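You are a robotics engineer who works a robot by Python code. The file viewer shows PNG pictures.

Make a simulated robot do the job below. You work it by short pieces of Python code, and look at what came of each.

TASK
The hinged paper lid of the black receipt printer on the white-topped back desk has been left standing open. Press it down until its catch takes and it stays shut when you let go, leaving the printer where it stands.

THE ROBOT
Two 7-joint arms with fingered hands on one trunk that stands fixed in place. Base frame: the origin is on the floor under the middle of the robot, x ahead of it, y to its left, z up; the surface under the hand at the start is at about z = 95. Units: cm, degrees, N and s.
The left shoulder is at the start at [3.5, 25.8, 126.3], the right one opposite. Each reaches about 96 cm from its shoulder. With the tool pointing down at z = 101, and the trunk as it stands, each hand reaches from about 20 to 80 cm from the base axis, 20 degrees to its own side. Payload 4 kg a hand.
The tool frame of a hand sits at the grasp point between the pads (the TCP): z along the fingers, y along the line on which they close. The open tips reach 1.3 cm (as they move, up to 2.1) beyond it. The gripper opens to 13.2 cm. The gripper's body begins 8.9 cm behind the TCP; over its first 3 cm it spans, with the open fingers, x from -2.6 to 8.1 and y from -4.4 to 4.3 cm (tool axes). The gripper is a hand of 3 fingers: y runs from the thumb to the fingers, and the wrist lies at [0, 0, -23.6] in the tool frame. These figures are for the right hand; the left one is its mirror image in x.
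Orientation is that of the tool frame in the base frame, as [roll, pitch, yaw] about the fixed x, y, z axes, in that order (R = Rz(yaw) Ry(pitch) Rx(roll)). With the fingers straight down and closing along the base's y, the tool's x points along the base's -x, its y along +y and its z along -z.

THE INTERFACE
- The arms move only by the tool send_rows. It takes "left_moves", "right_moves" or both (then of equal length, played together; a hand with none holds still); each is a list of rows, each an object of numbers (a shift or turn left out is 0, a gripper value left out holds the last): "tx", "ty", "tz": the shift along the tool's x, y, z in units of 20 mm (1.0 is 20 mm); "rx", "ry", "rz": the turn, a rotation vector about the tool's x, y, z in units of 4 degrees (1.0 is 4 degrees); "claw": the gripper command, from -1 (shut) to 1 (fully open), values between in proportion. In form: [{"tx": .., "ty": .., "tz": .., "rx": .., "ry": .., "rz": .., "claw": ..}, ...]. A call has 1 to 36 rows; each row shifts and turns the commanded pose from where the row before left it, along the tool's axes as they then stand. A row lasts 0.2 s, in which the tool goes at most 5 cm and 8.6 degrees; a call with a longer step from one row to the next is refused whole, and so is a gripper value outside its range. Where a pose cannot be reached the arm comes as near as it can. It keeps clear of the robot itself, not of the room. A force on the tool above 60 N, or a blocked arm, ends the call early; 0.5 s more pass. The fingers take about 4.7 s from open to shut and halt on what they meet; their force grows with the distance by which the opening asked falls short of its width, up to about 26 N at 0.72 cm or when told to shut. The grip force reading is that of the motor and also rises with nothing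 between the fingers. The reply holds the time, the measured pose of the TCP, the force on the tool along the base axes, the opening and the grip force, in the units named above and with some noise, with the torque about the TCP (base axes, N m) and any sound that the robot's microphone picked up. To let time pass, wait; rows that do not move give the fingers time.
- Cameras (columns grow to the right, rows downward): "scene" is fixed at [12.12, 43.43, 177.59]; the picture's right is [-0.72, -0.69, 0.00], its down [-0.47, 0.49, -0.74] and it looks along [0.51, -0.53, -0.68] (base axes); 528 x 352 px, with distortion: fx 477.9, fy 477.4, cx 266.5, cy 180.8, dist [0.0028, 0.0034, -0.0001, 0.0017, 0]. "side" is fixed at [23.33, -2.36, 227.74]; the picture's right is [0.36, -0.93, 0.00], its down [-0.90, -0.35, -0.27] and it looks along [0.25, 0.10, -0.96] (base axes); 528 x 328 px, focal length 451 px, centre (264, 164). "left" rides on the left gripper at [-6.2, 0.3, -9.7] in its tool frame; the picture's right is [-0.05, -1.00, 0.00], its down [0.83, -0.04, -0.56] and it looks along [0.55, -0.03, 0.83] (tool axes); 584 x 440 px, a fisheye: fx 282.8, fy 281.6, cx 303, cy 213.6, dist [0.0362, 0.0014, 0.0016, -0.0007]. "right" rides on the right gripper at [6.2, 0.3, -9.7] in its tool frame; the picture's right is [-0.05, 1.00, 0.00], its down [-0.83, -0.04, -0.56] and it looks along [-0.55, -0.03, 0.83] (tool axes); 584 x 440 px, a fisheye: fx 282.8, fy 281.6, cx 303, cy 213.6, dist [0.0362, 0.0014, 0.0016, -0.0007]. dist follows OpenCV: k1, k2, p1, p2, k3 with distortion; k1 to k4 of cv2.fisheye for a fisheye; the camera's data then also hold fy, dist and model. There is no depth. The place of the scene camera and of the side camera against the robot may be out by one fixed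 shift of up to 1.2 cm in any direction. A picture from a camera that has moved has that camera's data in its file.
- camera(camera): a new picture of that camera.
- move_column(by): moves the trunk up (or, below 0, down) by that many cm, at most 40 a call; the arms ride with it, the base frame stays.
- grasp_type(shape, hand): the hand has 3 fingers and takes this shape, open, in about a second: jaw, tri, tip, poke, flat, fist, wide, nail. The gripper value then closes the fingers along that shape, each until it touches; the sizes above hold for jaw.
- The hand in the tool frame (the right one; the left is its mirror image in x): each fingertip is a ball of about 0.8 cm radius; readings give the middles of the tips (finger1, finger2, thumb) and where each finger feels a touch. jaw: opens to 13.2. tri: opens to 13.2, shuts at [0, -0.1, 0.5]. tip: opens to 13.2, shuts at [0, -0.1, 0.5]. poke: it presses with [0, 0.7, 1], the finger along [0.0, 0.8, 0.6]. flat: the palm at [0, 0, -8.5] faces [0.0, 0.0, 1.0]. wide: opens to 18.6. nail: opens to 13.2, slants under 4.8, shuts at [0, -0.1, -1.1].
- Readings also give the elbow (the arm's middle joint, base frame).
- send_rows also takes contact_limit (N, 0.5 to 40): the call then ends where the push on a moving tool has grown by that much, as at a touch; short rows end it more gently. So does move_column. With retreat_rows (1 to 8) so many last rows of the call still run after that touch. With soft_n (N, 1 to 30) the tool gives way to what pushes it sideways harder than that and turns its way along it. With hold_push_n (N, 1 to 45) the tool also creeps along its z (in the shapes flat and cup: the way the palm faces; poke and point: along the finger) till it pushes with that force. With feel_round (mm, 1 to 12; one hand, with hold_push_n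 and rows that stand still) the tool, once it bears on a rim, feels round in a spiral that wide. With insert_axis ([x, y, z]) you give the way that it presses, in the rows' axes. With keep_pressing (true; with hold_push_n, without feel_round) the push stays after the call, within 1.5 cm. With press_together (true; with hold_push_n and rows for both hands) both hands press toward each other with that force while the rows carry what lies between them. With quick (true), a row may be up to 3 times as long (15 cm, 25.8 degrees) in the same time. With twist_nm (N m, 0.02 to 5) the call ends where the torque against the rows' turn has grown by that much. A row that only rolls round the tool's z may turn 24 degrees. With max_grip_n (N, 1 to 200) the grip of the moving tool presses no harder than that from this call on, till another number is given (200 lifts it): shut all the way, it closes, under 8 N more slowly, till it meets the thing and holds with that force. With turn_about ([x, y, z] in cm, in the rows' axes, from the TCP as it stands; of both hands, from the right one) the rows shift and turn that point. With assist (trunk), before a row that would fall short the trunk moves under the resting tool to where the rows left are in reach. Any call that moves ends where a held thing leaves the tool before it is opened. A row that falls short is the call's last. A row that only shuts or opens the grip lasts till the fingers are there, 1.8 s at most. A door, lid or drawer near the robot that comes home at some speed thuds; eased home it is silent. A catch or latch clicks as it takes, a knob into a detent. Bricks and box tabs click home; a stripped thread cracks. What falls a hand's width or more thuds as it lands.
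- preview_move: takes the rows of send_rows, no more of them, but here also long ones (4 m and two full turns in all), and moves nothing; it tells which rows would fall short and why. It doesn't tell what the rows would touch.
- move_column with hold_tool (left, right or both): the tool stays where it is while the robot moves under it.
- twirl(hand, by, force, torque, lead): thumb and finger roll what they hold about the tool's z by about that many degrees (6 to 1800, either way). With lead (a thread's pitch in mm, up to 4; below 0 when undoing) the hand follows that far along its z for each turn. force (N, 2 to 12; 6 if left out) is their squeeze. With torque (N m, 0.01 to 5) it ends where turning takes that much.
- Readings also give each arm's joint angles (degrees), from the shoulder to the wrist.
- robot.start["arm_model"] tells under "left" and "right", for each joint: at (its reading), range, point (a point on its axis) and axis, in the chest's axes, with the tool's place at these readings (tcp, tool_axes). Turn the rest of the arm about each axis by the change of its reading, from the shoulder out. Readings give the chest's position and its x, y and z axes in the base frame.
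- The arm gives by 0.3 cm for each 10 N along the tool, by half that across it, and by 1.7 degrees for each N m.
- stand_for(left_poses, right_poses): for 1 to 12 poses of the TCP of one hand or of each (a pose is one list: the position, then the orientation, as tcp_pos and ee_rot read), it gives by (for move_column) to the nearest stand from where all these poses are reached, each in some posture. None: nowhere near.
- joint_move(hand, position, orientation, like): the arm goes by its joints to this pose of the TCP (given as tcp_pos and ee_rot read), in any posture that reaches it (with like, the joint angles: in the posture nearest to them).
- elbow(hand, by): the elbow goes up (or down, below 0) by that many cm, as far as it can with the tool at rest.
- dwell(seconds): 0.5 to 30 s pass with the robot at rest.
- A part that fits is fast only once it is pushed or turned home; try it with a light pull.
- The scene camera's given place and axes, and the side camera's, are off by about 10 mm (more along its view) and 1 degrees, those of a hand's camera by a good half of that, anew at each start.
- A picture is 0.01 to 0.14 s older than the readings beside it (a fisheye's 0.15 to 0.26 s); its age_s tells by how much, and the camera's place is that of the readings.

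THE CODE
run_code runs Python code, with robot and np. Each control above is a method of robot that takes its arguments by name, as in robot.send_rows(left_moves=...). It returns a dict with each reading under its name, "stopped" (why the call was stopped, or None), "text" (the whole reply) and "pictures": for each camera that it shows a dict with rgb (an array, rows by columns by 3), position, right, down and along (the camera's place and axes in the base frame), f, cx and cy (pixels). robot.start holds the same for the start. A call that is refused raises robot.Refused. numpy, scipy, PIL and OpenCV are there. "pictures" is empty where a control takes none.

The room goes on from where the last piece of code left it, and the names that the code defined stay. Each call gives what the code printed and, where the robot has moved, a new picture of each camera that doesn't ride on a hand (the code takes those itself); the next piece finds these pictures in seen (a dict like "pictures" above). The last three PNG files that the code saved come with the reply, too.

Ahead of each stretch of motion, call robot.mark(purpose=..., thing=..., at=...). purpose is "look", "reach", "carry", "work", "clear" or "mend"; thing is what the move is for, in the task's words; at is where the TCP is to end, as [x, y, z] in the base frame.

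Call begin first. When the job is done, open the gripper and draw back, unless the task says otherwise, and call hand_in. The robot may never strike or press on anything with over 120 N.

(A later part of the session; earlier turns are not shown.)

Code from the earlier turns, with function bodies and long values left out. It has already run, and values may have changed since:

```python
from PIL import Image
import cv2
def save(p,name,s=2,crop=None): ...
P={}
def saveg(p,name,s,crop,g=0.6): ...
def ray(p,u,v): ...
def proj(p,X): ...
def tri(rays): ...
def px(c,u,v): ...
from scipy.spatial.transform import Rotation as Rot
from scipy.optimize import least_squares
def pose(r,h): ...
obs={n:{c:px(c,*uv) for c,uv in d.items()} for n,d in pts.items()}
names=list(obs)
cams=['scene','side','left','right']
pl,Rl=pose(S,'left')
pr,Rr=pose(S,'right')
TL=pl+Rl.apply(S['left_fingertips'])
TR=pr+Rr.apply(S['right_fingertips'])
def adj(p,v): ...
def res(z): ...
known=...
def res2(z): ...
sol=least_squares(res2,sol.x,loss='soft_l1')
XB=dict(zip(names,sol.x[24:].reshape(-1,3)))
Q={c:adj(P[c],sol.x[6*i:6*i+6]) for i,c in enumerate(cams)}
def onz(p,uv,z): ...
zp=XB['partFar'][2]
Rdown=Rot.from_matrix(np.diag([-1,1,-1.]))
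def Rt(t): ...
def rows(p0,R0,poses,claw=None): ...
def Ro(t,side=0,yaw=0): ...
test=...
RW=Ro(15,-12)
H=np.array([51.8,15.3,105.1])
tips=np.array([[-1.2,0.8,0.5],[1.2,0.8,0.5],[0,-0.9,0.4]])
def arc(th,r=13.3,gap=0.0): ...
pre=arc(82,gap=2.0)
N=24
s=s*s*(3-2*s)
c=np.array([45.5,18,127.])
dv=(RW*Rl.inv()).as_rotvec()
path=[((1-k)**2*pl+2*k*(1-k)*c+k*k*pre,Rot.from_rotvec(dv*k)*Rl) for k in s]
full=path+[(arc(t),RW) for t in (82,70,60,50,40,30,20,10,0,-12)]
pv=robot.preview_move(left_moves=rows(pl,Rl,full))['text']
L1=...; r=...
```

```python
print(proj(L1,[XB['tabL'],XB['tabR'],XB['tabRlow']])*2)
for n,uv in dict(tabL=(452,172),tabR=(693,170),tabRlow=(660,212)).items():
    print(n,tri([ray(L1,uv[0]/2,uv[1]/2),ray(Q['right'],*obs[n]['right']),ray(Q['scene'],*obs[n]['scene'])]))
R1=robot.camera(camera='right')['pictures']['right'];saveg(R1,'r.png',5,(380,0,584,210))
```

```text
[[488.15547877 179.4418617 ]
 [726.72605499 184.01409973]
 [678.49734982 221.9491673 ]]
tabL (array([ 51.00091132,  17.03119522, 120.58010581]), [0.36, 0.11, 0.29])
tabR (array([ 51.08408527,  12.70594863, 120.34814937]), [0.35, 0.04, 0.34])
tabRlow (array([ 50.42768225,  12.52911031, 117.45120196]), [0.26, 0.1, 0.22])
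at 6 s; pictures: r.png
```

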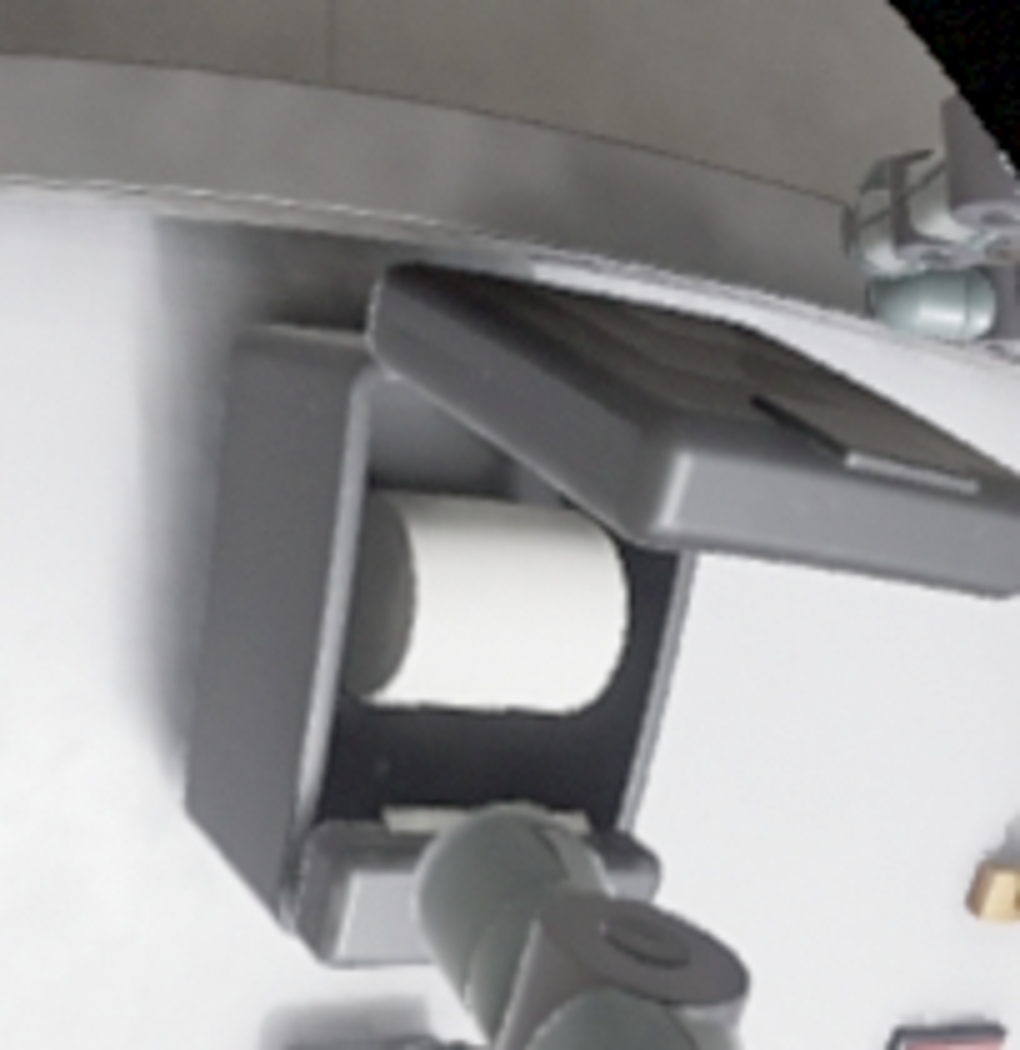

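```python
tips=np.array(r['left_fingertips']);H[1]=15.0
path=[(arc(82,13.2,g),RW) for g in (1.5,1.0,0.5)]+[(arc(t,13.2),RW) for t in np.linspace(82,12,33)]
robot.mark(purpose='work',thing='paper lid of the receipt printer',at=path[-1][0].tolist())
r=robot.send_rows(left_moves=rows(pre,RW,path),contact_limit=8);print(path[-1][0]);print(r['text'])
def look():
    global L1,R1,S1
    L1=robot.camera(camera='left')['pictures']['left'];saveg(L1,'l.png',2,(0,0,584,440),0.7)
    R1=robot.camera(camera='right')['pictures']['right'];saveg(R1,'r.png',5,(380,0,584,210))
    S1=robot.camera(camera='scene')['pictures']['scene'];saveg(S1,'scene.png',7,(115,200,275,345))
look()
```

```text
[ 62.61424176  14.82383717 112.05749369]
t: 14.1
left_tcp_pos: [62.5, 14.62, 112.17]
left_ee_rot: [-168.3, 15.1, -179.9]
left_wrist_force: [-0.9, -0.1, -1.0]
left_ft_torque: [0.01, 0.0, 0.01]
left_opening: 0.0
left_finger_force: 2.2
left_shape: jaw
left_fingertips: [[-1.15, 0.28, 0.47], [1.12, 0.16, 0.54], [0.05, -0.56, 0.32]]
left_joint angles: [-46.2, 144.5, 53.4, 104.1, 112.6, -55.1, 145.3]
left_elbow: [27.07, 43.29, 143.33]
right_tcp_pos: [55.3, -11.94, 134.73]
right_ee_rot: [-180.0, -0.2, -180.0]
right_wrist_force: [-0.1, 0.7, 0.4]
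right_ft_torque: [0.04, 0.01, -0.03]
right_opening: 13.19
right_finger_force: 0.0
right_shape: jaw
right_fingertips: [[1.13, 7.28, 0.49], [-1.1, 7.37, 0.47], [-0.07, -7.49, 0.42]]
right_joint angles: [122.8, 23.6, -86.6, 60.1, -73.5, 115.3, 131.1]
right_elbow: [31.99, -36.45, 141.99]
left joints allow a turn about the tool's z of: [320.0, -30.0]
trunk travel left (down, up): [-29.2, 16.9]
chest position: [0.07, 0.02, 126.49]
chest axes: [[0.9968, 0.0, -0.0797], [0.0, 1.0, -0.0002], [0.0797, 0.0002, 0.9968]]
heard: click
at 14 s; pictures: scene, side, l.png, r.png, scene.png
```

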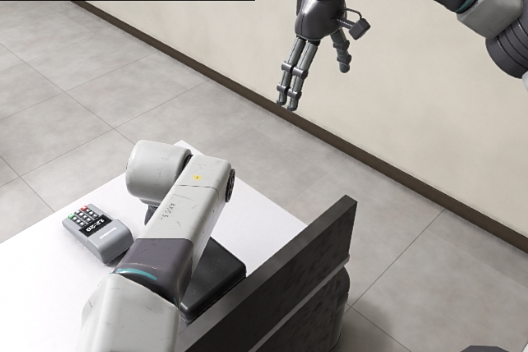

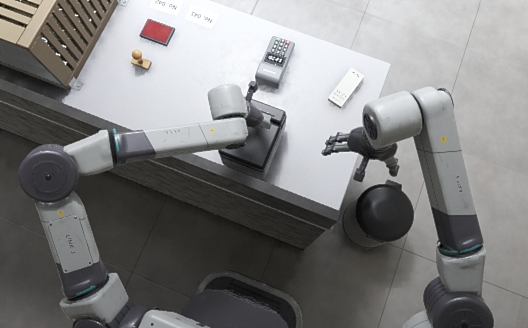

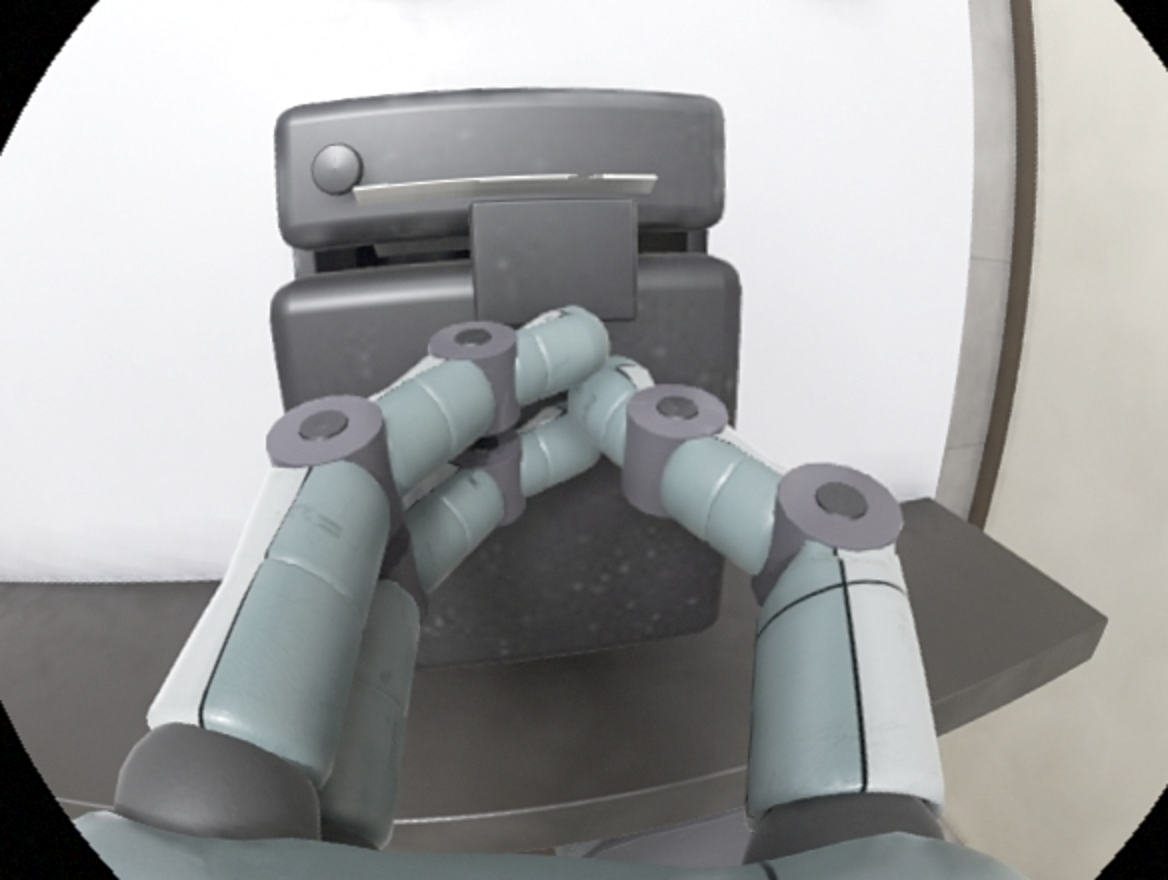

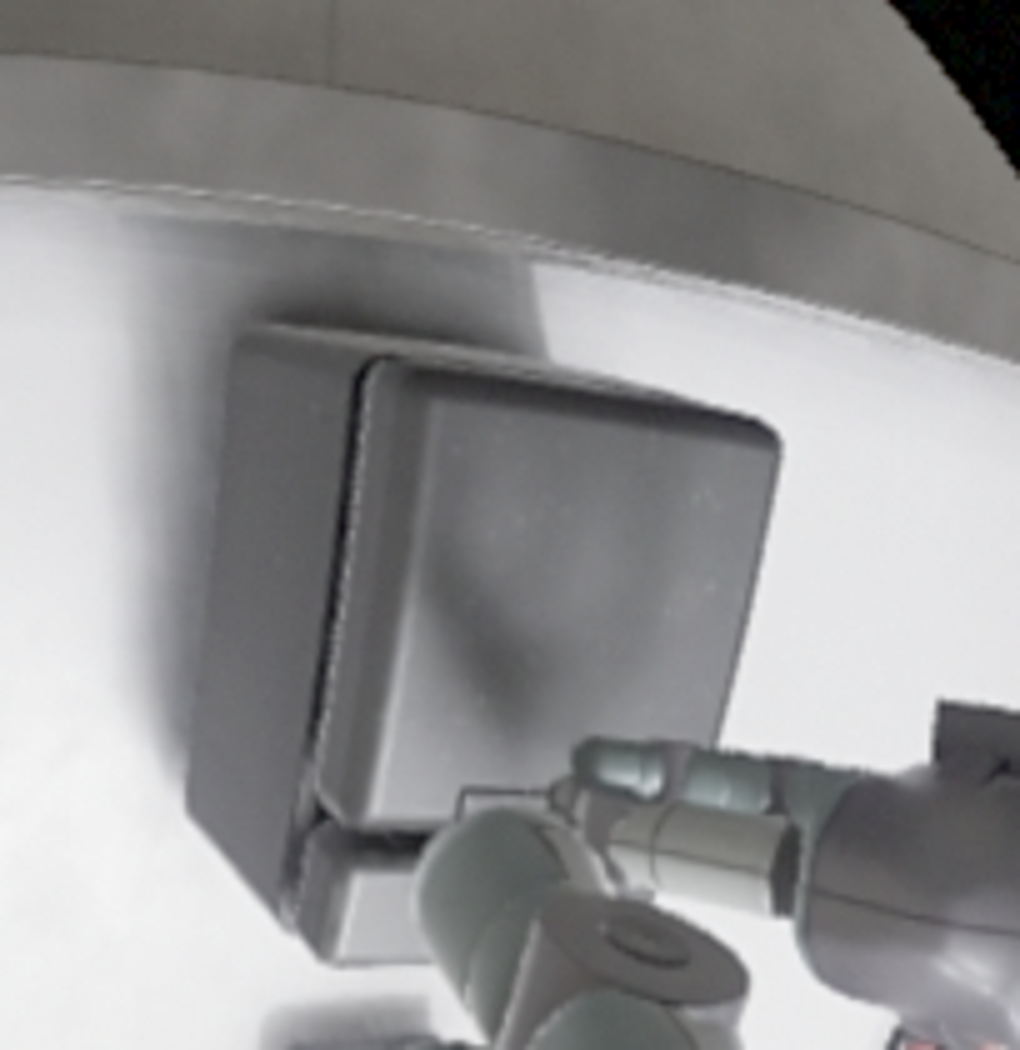

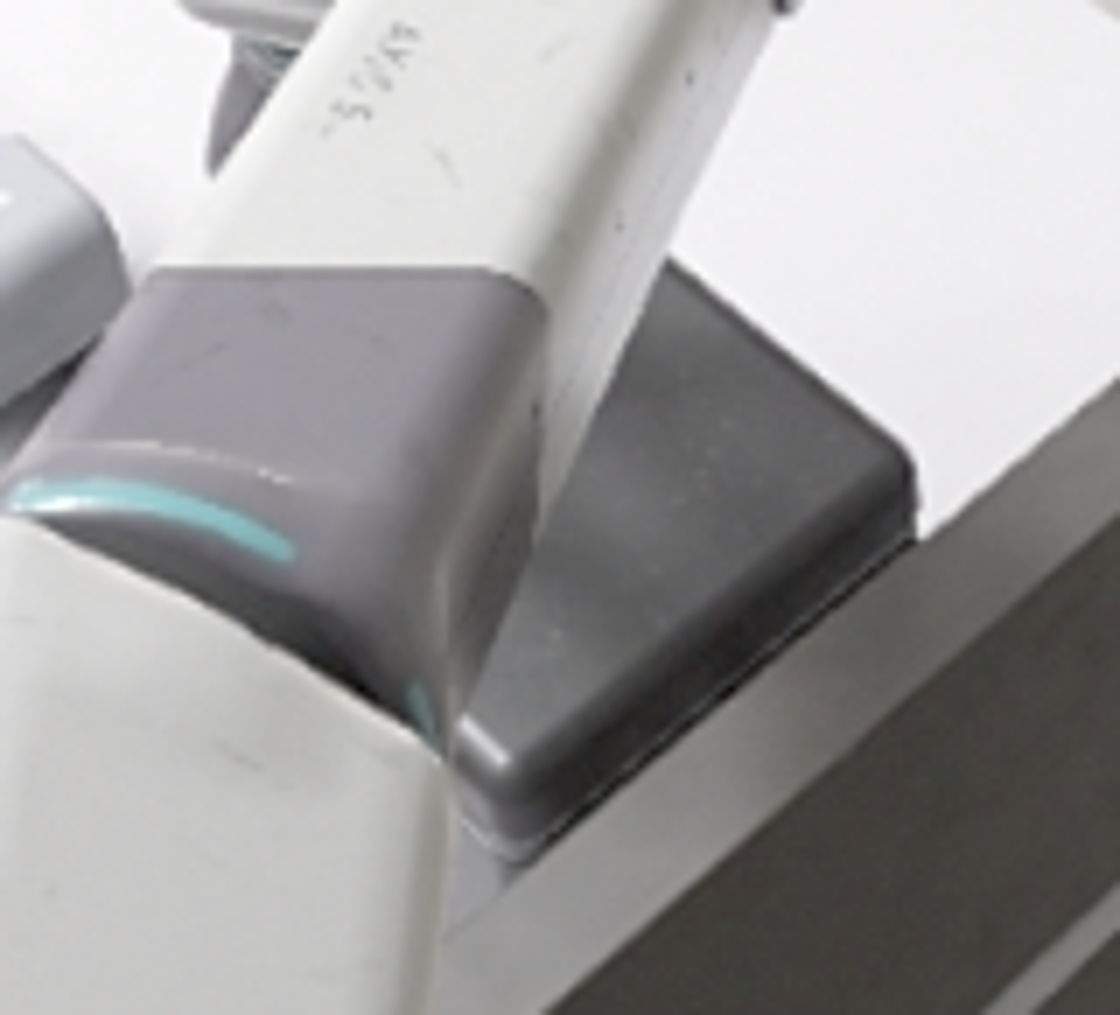

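```python
QR=adj(R1,sol.x[18:24])
print('tabRlow',tri([ray(L1,635/2,319/2),ray(QR,462/5+379.5,792/5-.5)]))
print('lid front R top',tri([ray(L1,728/2,272/2),ray(QR,372/5+379.5,815/5-.5)]))
print('front back R top',tri([ray(L1,715/2,215/2),ray(QR,348/5+379.5,873/5-.5)]))
print('lid rear R top',tri([ray(L1,712/2,622/2),ray(QR,432/5+379.5,398/5-.5)]))
cur=path[-1][0]
zs=np.arange(111.6,107.5,-0.25)
press=[(np.array([cur[0]+min(1,(cur[2]-z)/1.5)*0.9,cur[1],z]),RW) for z in zs]
print(robot.preview_move(left_moves=rows(cur,RW,press))['text'])
La,Ra,Sa=L1,R1,S1
```

```text
tabRlow (array([ 64.05801984,  12.93629349, 107.72862504]), [0.02, 0.02])
lid front R top (array([ 65.22048703,  10.05348933, 107.33406129]), [0.17, 0.17])
front back R top (array([ 67.21584862,  10.10560013, 106.68661412]), [0.13, 0.13])
lid rear R top (array([ 52.54947113,   9.71771224, 107.4745779 ]), [0.12, 0.12])
every row is in reach
left fingertips at the last pose, as now bent (base frame): [[64.8, 14.8, 107.5], [62.5, 14.8, 106.9], [63.6, 14.1, 107.5]]
at 14 s; pictures: scene, side
```

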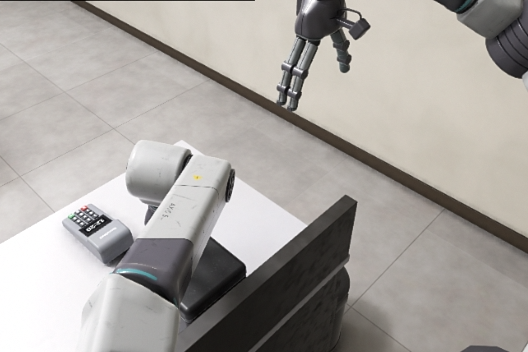

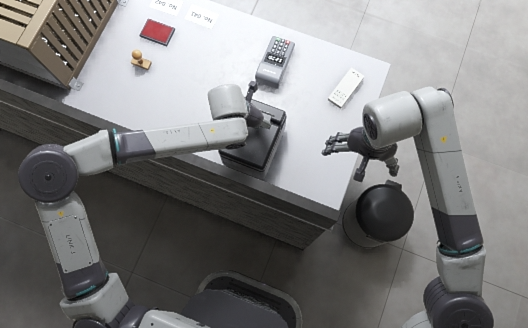

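```python
zs=np.r_[111.6,111.1,110.6,110.2,np.arange(109.9,106.9,-0.2)]
press=[(np.array([cur[0]+min(1,(cur[2]-z)/1.5)*1.2,cur[1],z]),RW) for z in zs]
pv=robot.preview_move(left_moves=rows(cur,RW,press))['text'];print(pv)
if pv.startswith('every row'):
    robot.mark(purpose='work',thing='paper lid of the receipt printer',at=[63.8,14.8,108.8])
    r=robot.send_rows(left_moves=rows(cur,RW,press),contact_limit=22);print(r['text'])
    look()
```

```text
every row is in reach
left fingertips at the last pose, as now bent (base frame): [[65.1, 14.8, 107.0], [62.8, 14.8, 106.4], [63.9, 14.0, 107.0]]
t: 17.5
left_tcp_pos: [63.9, 14.38, 110.13]
left_ee_rot: [-167.7, 15.4, -179.9]
left_wrist_force: [0.9, 0.5, 3.0]
left_ft_torque: [-0.03, -0.04, 0.0]
left_opening: 0.0
left_finger_force: 25.7
left_shape: jaw
left_fingertips: [[-1.11, -0.15, 0.36], [1.22, -0.07, 0.26], [-0.07, -0.32, 0.07]]
left_joint angles: [-48.9, 146.1, 52.5, 102.0, 111.5, -52.4, 144.7]
left_elbow: [28.75, 42.64, 142.67]
right_tcp_pos: [55.29, -11.98, 134.74]
right_ee_rot: [-180.0, -0.2, -180.0]
right_wrist_force: [-0.2, -0.4, 0.3]
right_ft_torque: [-0.01, -0.01, 0.02]
right_opening: 13.19
right_finger_force: 0.1
right_shape: jaw
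right_fingertips: [[1.13, 7.28, 0.49], [-1.1, 7.37, 0.47], [-0.07, -7.49, 0.42]]
right_joint angles: [122.9, 23.5, -86.6, 60.0, -73.5, 115.3, 131.0]
right_elbow: [31.99, -36.45, 141.99]
left joints allow a turn about the tool's z of: [320.0, -20.0]
trunk travel left (down, up): [-29.2, 17.0]
chest position: [0.04, -0.01, 126.48]
chest axes: [[0.9968, 0.0001, -0.0794], [-0.0001, 1.0, 0.0001], [0.0794, 0.0, 0.9968]]
stopped in row 14 (left hand): the force on the tool changed by as much as was asked; the commanded pose now lies on the row's line, as far along as the tool got
at 17 s; pictures: scene, side, l.png, r.png, scene.png
```

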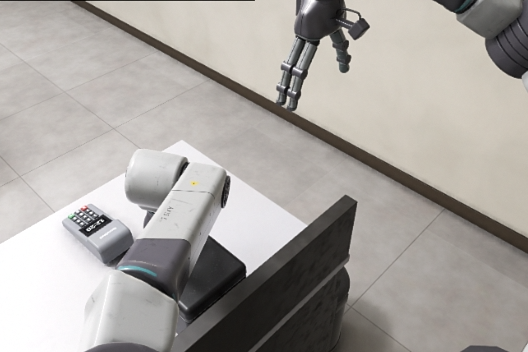

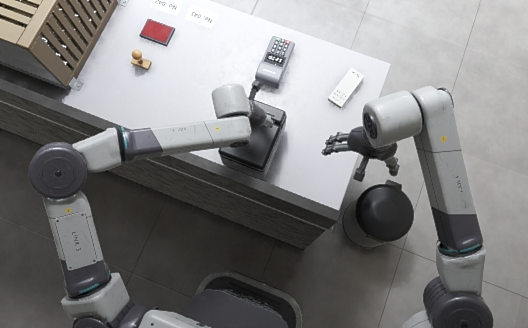

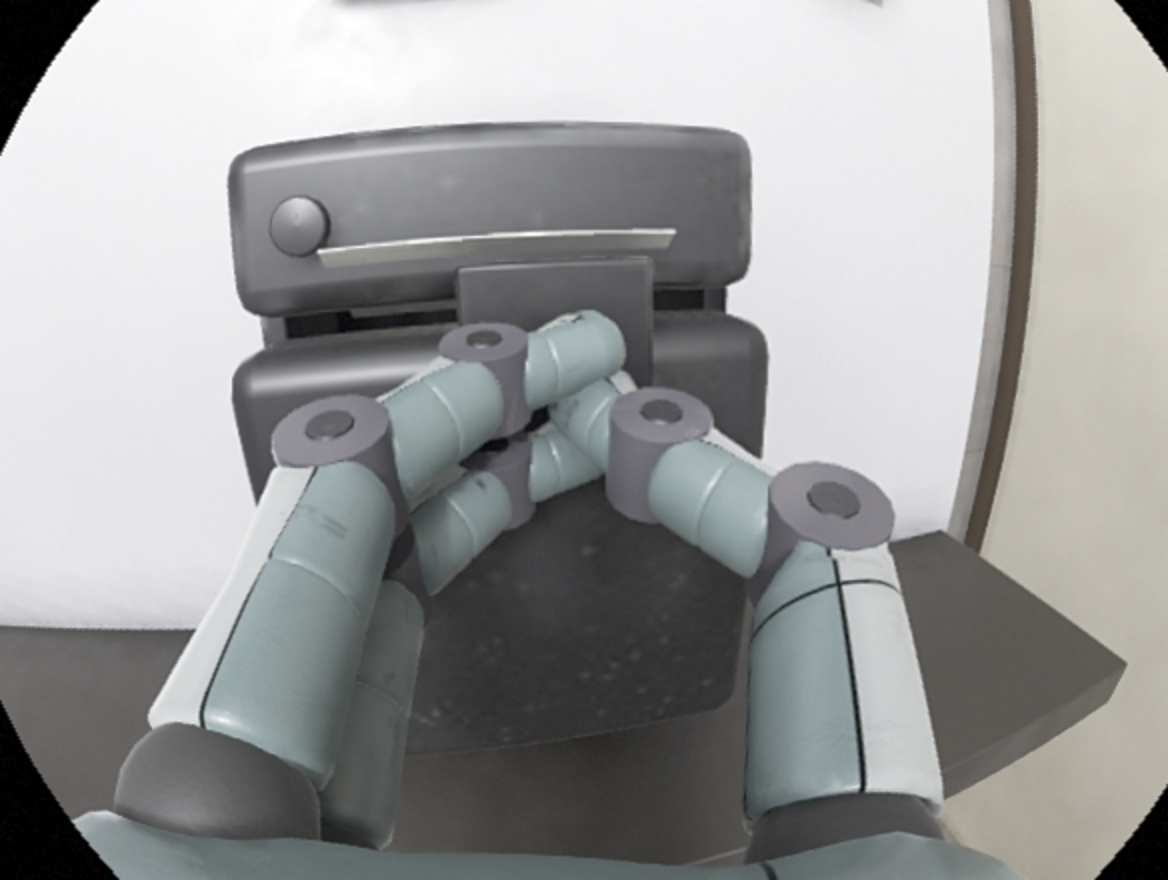

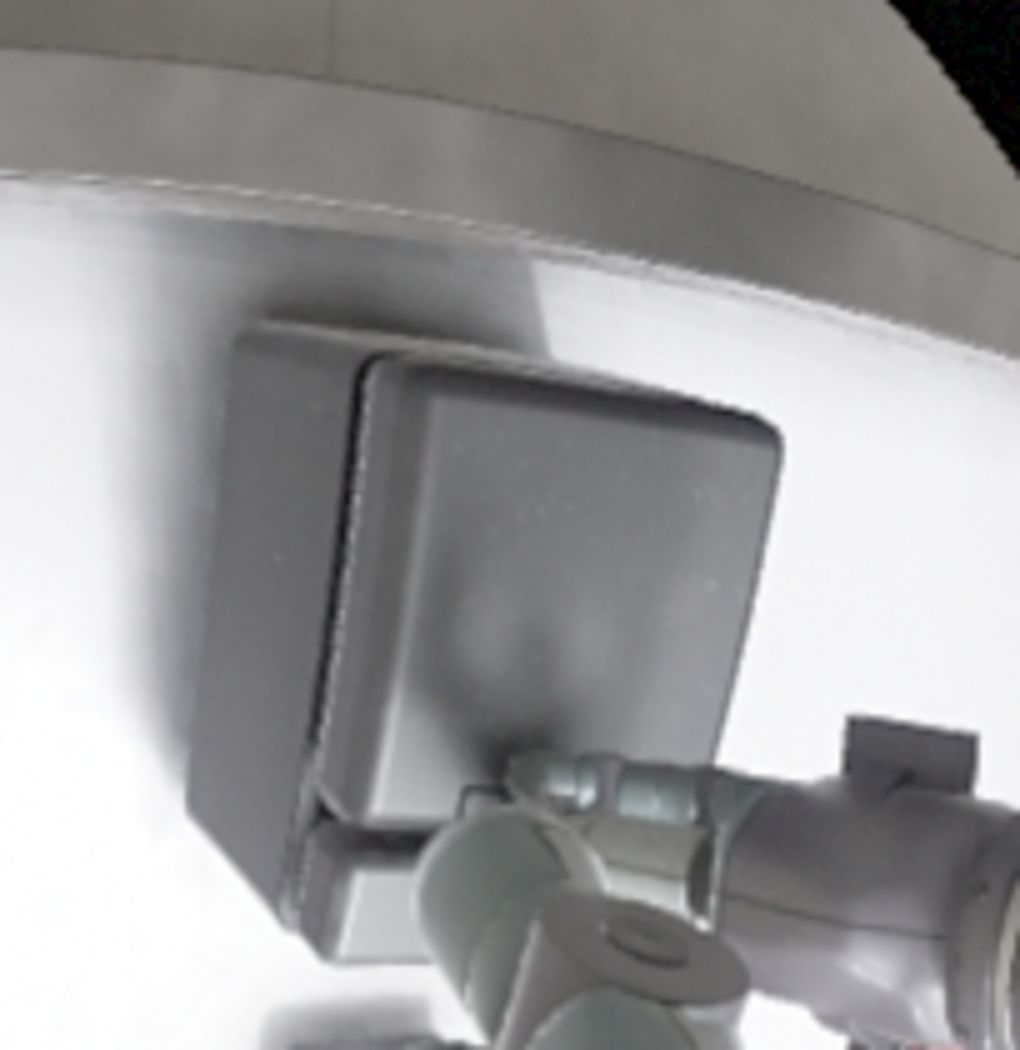

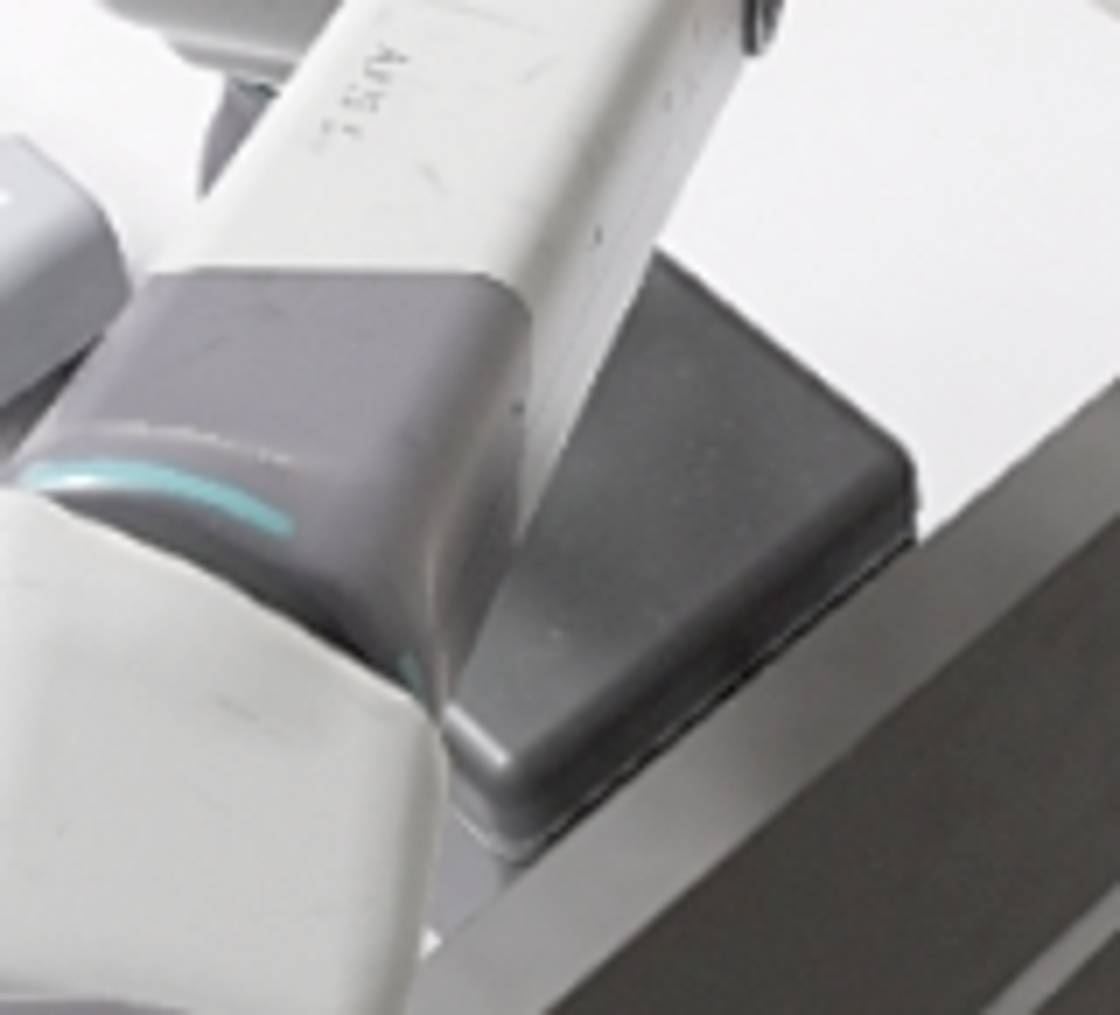

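```python
def avg(c,n=10):
    ps=[robot.camera(camera=c)['pictures'][c] for _ in range(n)]
    p=dict(ps[0]);p['rgb']=np.mean([q['rgb'].astype(float) for q in ps],0)
    for k in ['position','right','down','along']:p[k]=np.mean([q[k] for q in ps],0)
    return p
Rb,Lb,Sb,Db=avg('right'),avg('left'),avg('scene'),avg('side')
def rect(p,y,x0=49,x1=73,z0=100,z1=112,s=50,g=0.55):
    xs=np.arange(x0,x1,1/s);zz=np.arange(z1,z0,-1/s);XX,ZZ=np.meshgrid(xs,zz)
    uv=proj(p,np.stack([XX.ravel(),np.full(XX.size,y),ZZ.ravel()],1)).astype(np.float32)
    im=cv2.remap(p['rgb'].astype(np.float32),uv[:,0].reshape(XX.shape),uv[:,1].reshape(XX.shape),cv2.INTER_CUBIC)
    im=(255*np.clip(im/170,0,1)**g).astype(np.uint8)
    for z in range(z0+1,z1): im[int((z1-z)*s),::8]=(255,0,0)
    return im
def likeR(p): 
    q=dict(Q['right']);q['rgb']=p['rgb'];return q
Image.fromarray(np.vstack([rect(Q['right'],9.3),rect(likeR(Rb),9.3)])).save('rect.png')
saveg(Db,'side.png',10,(205,85,305,190),0.5)
saveg(Lb,'l.png',4,(100,50,400,260),0.6)
```

```text
at 17 s; pictures: rect.png, side.png, l.png
```

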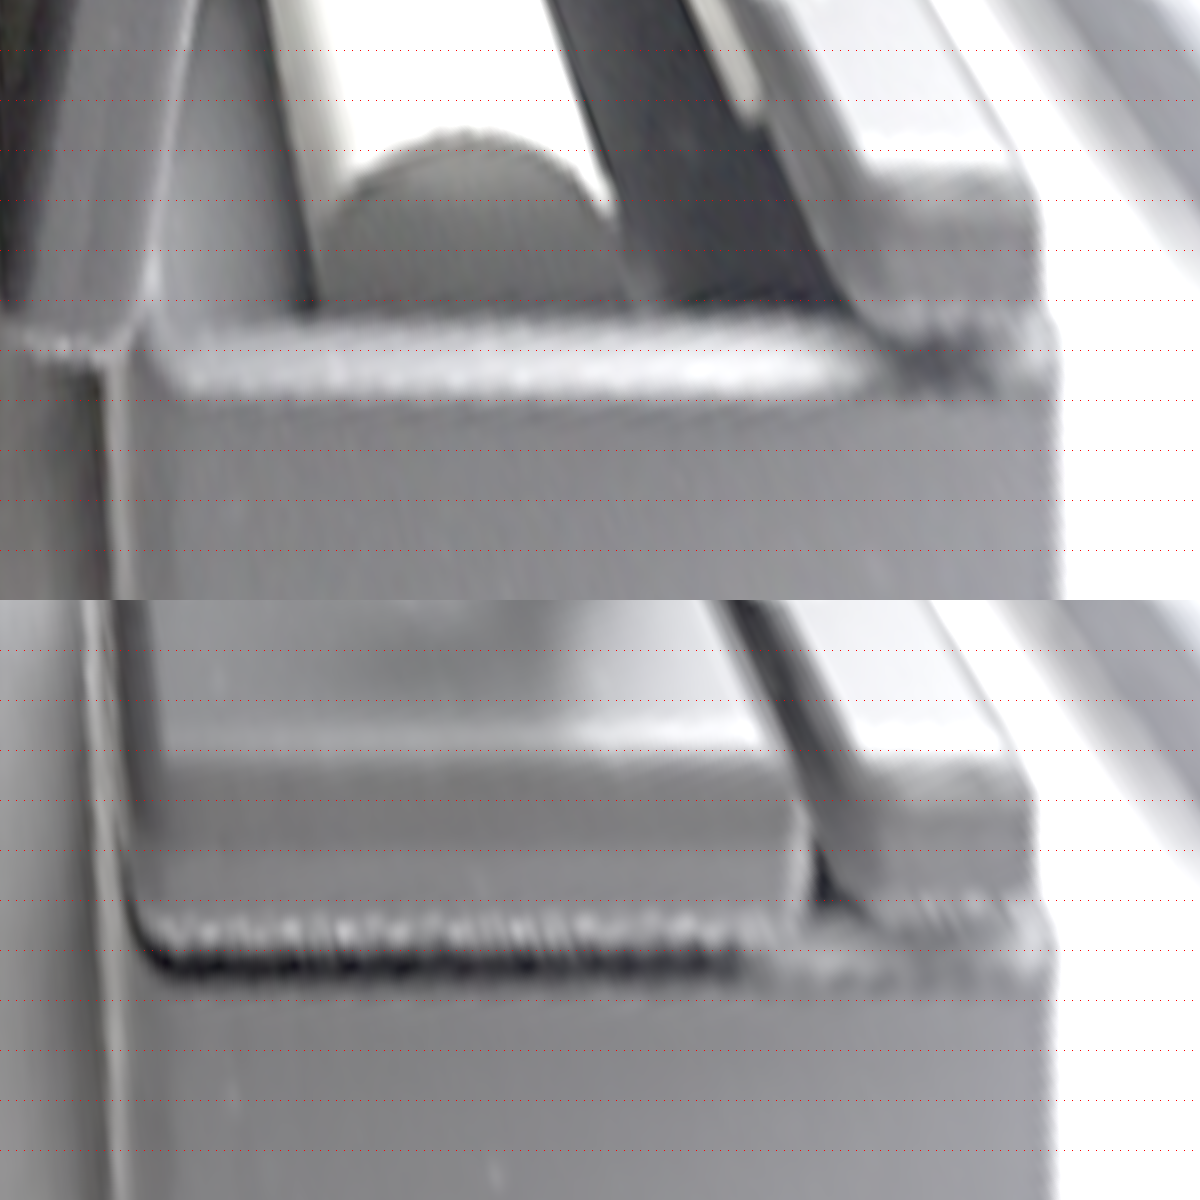

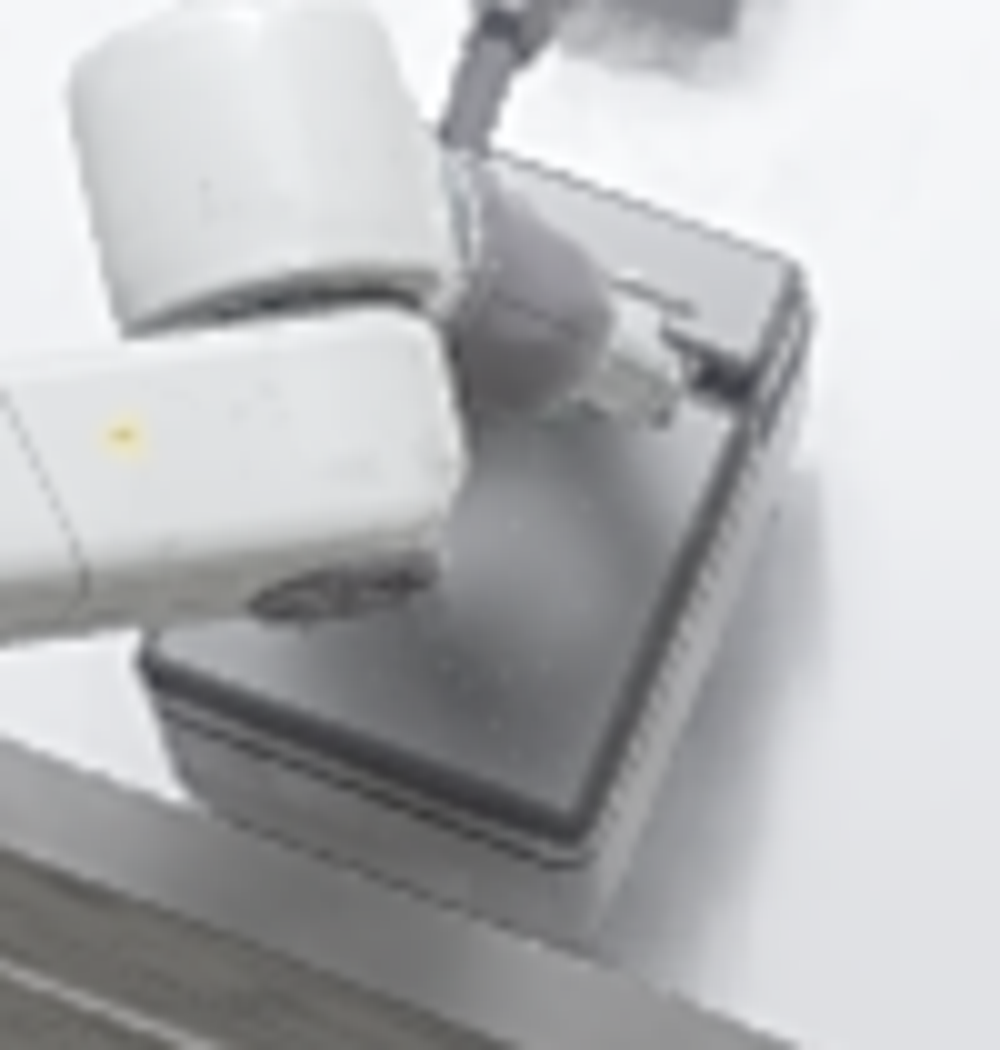

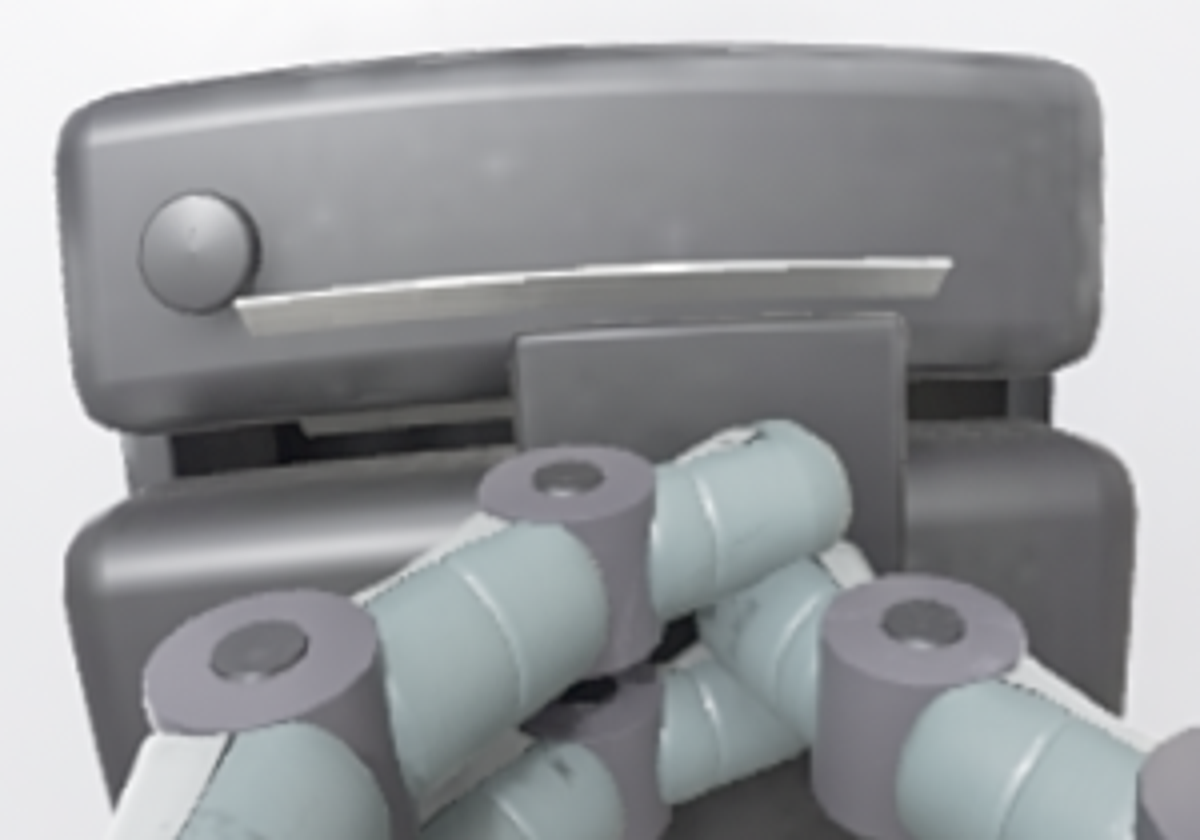

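```python
from scipy.ndimage import gaussian_filter
def edge(im,y0,y1,xa=200,xb=720,mode='fall'):
    g=gaussian_filter(im[...,1].astype(float),(4,15))
    d=-np.gradient(g,axis=0) if mode=='fall' else (-g if mode=='dark' else g)
    xs=np.arange(xa,xb,10);ys=y0+d[y0:y1,xs].argmax(0)
    k=np.polyfit(xs,ys,1);return round(-np.degrees(k[0]),2),np.polyval(k,[xa,xb]).round(1)
def rect0(p,y=9.3,x0=49,x1=73,z0=100,z1=112,s=50):
    xs=np.arange(x0,x1,1/s);zz=np.arange(z1,z0,-1/s);XX,ZZ=np.meshgrid(xs,zz)
    uv=proj(p,np.stack([XX.ravel(),np.full(XX.size,y),ZZ.ravel()],1)).astype(np.float32)
    return cv2.remap(p['rgb'].astype(np.float32),uv[:,0].reshape(XX.shape),uv[:,1].reshape(XX.shape),cv2.INTER_CUBIC)
i0=rect0(Q['right']);print('rim open',edge(i0,370,430),edge(i0,330,400,mode='bright'))
for n,p in [('before press',Ra),('after',Rb)]:
    im=rect0(likeR(p));print(n,'top edge',edge(im,120,190),'seam',edge(im,340,400,mode='dark'),'lid bottom',edge(im,320,380),'front part',edge(im,130,200,890,990))
Image.fromarray(np.vstack([rect(likeR(Ra),9.3),rect(likeR(Rb),9.3)])).save('rect.png')
```

```text
rim open (np.float64(0.23), array([392.1, 390.1])) (np.float64(0.23), array([370.1, 368.1]))
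before press top edge (np.float64(1.09), array([162.1, 152.3])) seam (np.float64(0.24), array([370.2, 368. ])) lid bottom (np.float64(0.33), array([348., 345.])) front part (np.float64(-0.14), array([158.1, 158.3]))
after top edge (np.float64(1.32), array([161.1, 149.2])) seam (np.float64(0.34), array([367.7, 364.6])) lid bottom (np.float64(0.46), array([345.9, 341.7])) front part (np.float64(-0.17), array([154.6, 154.9]))
at 17 s; pictures: rect.png
```

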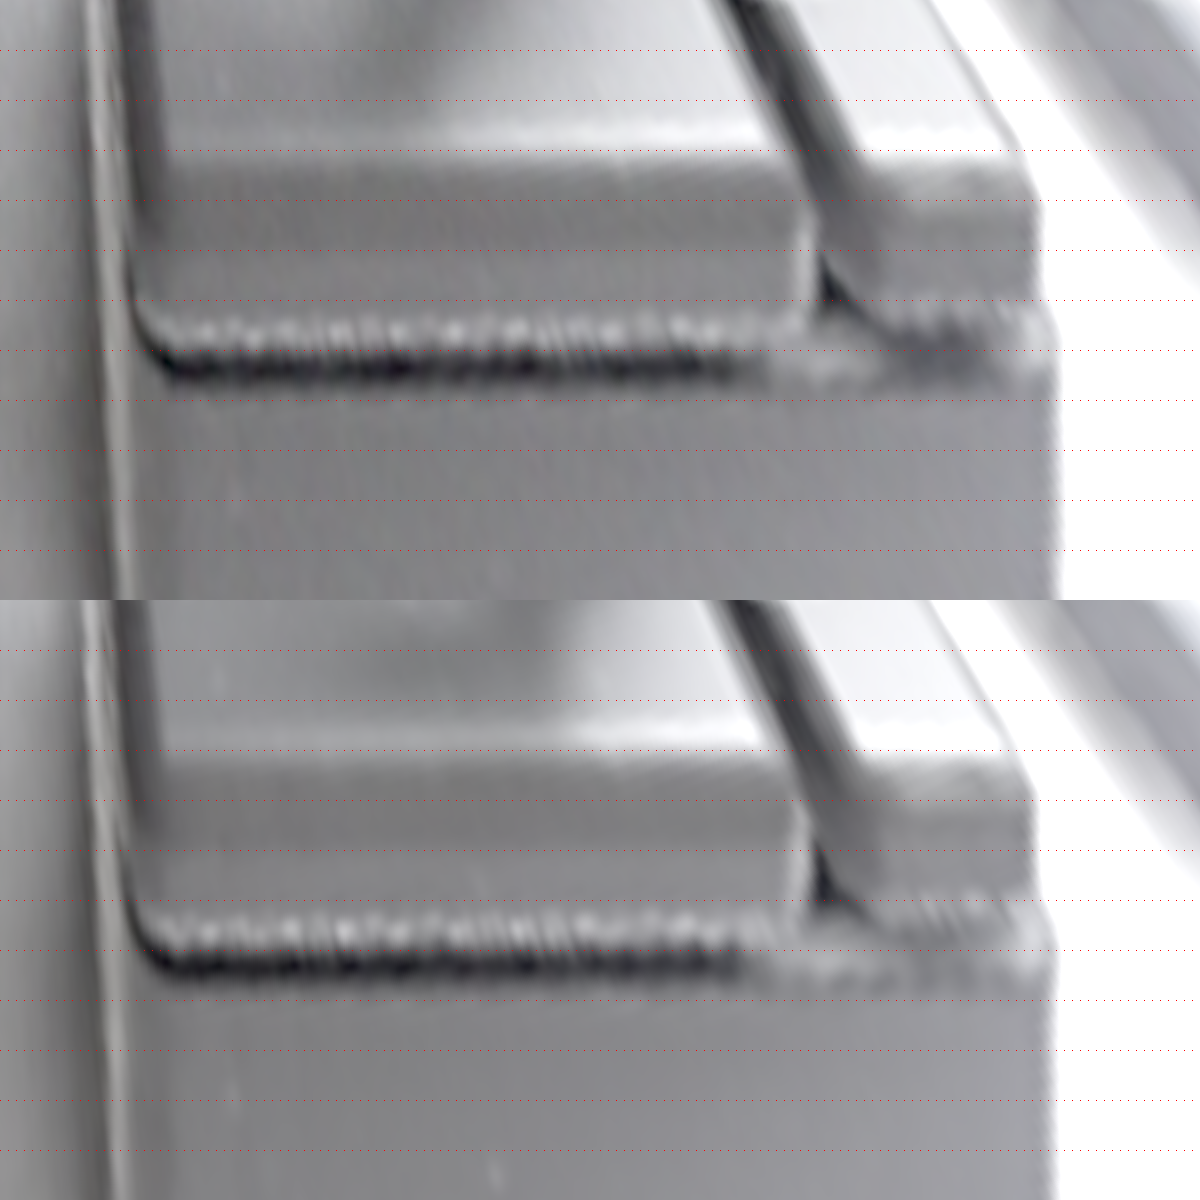

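```python
p0,_=pose(r,'left');end=np.array([56,30,129.]);c=np.array([62,16,123.]);Re=Ro(8,-5)
N=22;s=np.arange(1,N+1)/N;s=0.35*(1-(1-s)**2)+0.65*s*s*(3-2*s)
dv=(Re*RW.inv()).as_rotvec()
back=[((1-k)**2*p0+2*k*(1-k)*c+k*k*end,Rot.from_rotvec(dv*k)*RW) for k in s]
mv=rows(p0,RW,back,claw=[-1]*3+[1]*(N-3))
pv=robot.preview_move(left_moves=mv)['text'];print(pv)
if pv.startswith('every row'):
    robot.mark(purpose='clear',thing='paper lid of the receipt printer',at=end.tolist())
    r=robot.send_rows(left_moves=mv);print(r['text'])
    Rc,Lc,Sc=avg('right',5),avg('left',5),avg('scene',5)
    im=rect0(likeR(Rc));print('top edge',edge(im,120,190),'seam',edge(im,340,400,mode='dark'),'lid bottom',edge(im,320,380),'front part',edge(im,130,200,890,990))
    Image.fromarray(np.vstack([rect(likeR(Rc),9.3),rect(Lc,22.9)])).save('rect.png')
    saveg(Lc,'l.png',2,(0,0,584,440),0.7);saveg(Sc,'scene.png',7,(115,200,275,345))
```

```text
every row is in reach
left fingertips at the last pose, as now bent (base frame): [[57.1, 30.2, 128.6], [54.7, 30.2, 128.2], [55.9, 30.0, 128.6]]
t: 22.1
left_tcp_pos: [56.0, 30.34, 128.65]
left_ee_rot: [-174.6, 8.0, -179.7]
left_wrist_force: [-0.4, 0.5, 0.3]
left_ft_torque: [0.04, 0.01, 0.0]
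left_opening: 13.11
left_finger_force: 0.0
left_shape: jaw
left_fingertips: [[-1.17, 7.43, 0.46], [1.21, 7.38, 0.47], [0.04, -7.49, 0.42]]
left_joint angles: [-31.7, 129.9, 59.4, 98.9, 122.1, -89.0, 132.0]
left_elbow: [18.9, 50.35, 144.71]
right_tcp_pos: [55.22, -11.91, 134.7]
right_ee_rot: [-179.9, -0.2, -180.0]
right_wrist_force: [-0.8, 0.1, -0.1]
right_ft_torque: [0.0, 0.01, 0.01]
right_opening: 13.19
right_finger_force: 0.0
right_shape: jaw
right_fingertips: [[1.13, 7.28, 0.49], [-1.1, 7.37, 0.47], [-0.07, -7.49, 0.42]]
right_joint angles: [122.8, 23.5, -86.6, 60.0, -73.5, 115.3, 131.0]
right_elbow: [31.99, -36.45, 141.99]
left joints allow a turn about the tool's z of: [310.0, -50.0]
trunk travel left (down, up): [-29.2, 17.0]
chest position: [-0.12, 0.18, 126.51]
chest axes: [[0.9969, -0.0001, -0.0791], [0.0, 1.0, -0.0008], [0.0791, 0.0008, 0.9969]]
top edge (np.float64(0.84), array([164.8, 157.2])) seam (np.float64(0.35), array([376.6, 373.4])) lid bottom (np.float64(0.29), array([353.3, 350.7])) front part (np.float64(0.07), array([162.9, 162.7]))
at 22 s; pictures: scene, side, rect.png, l.png, scene.png
```

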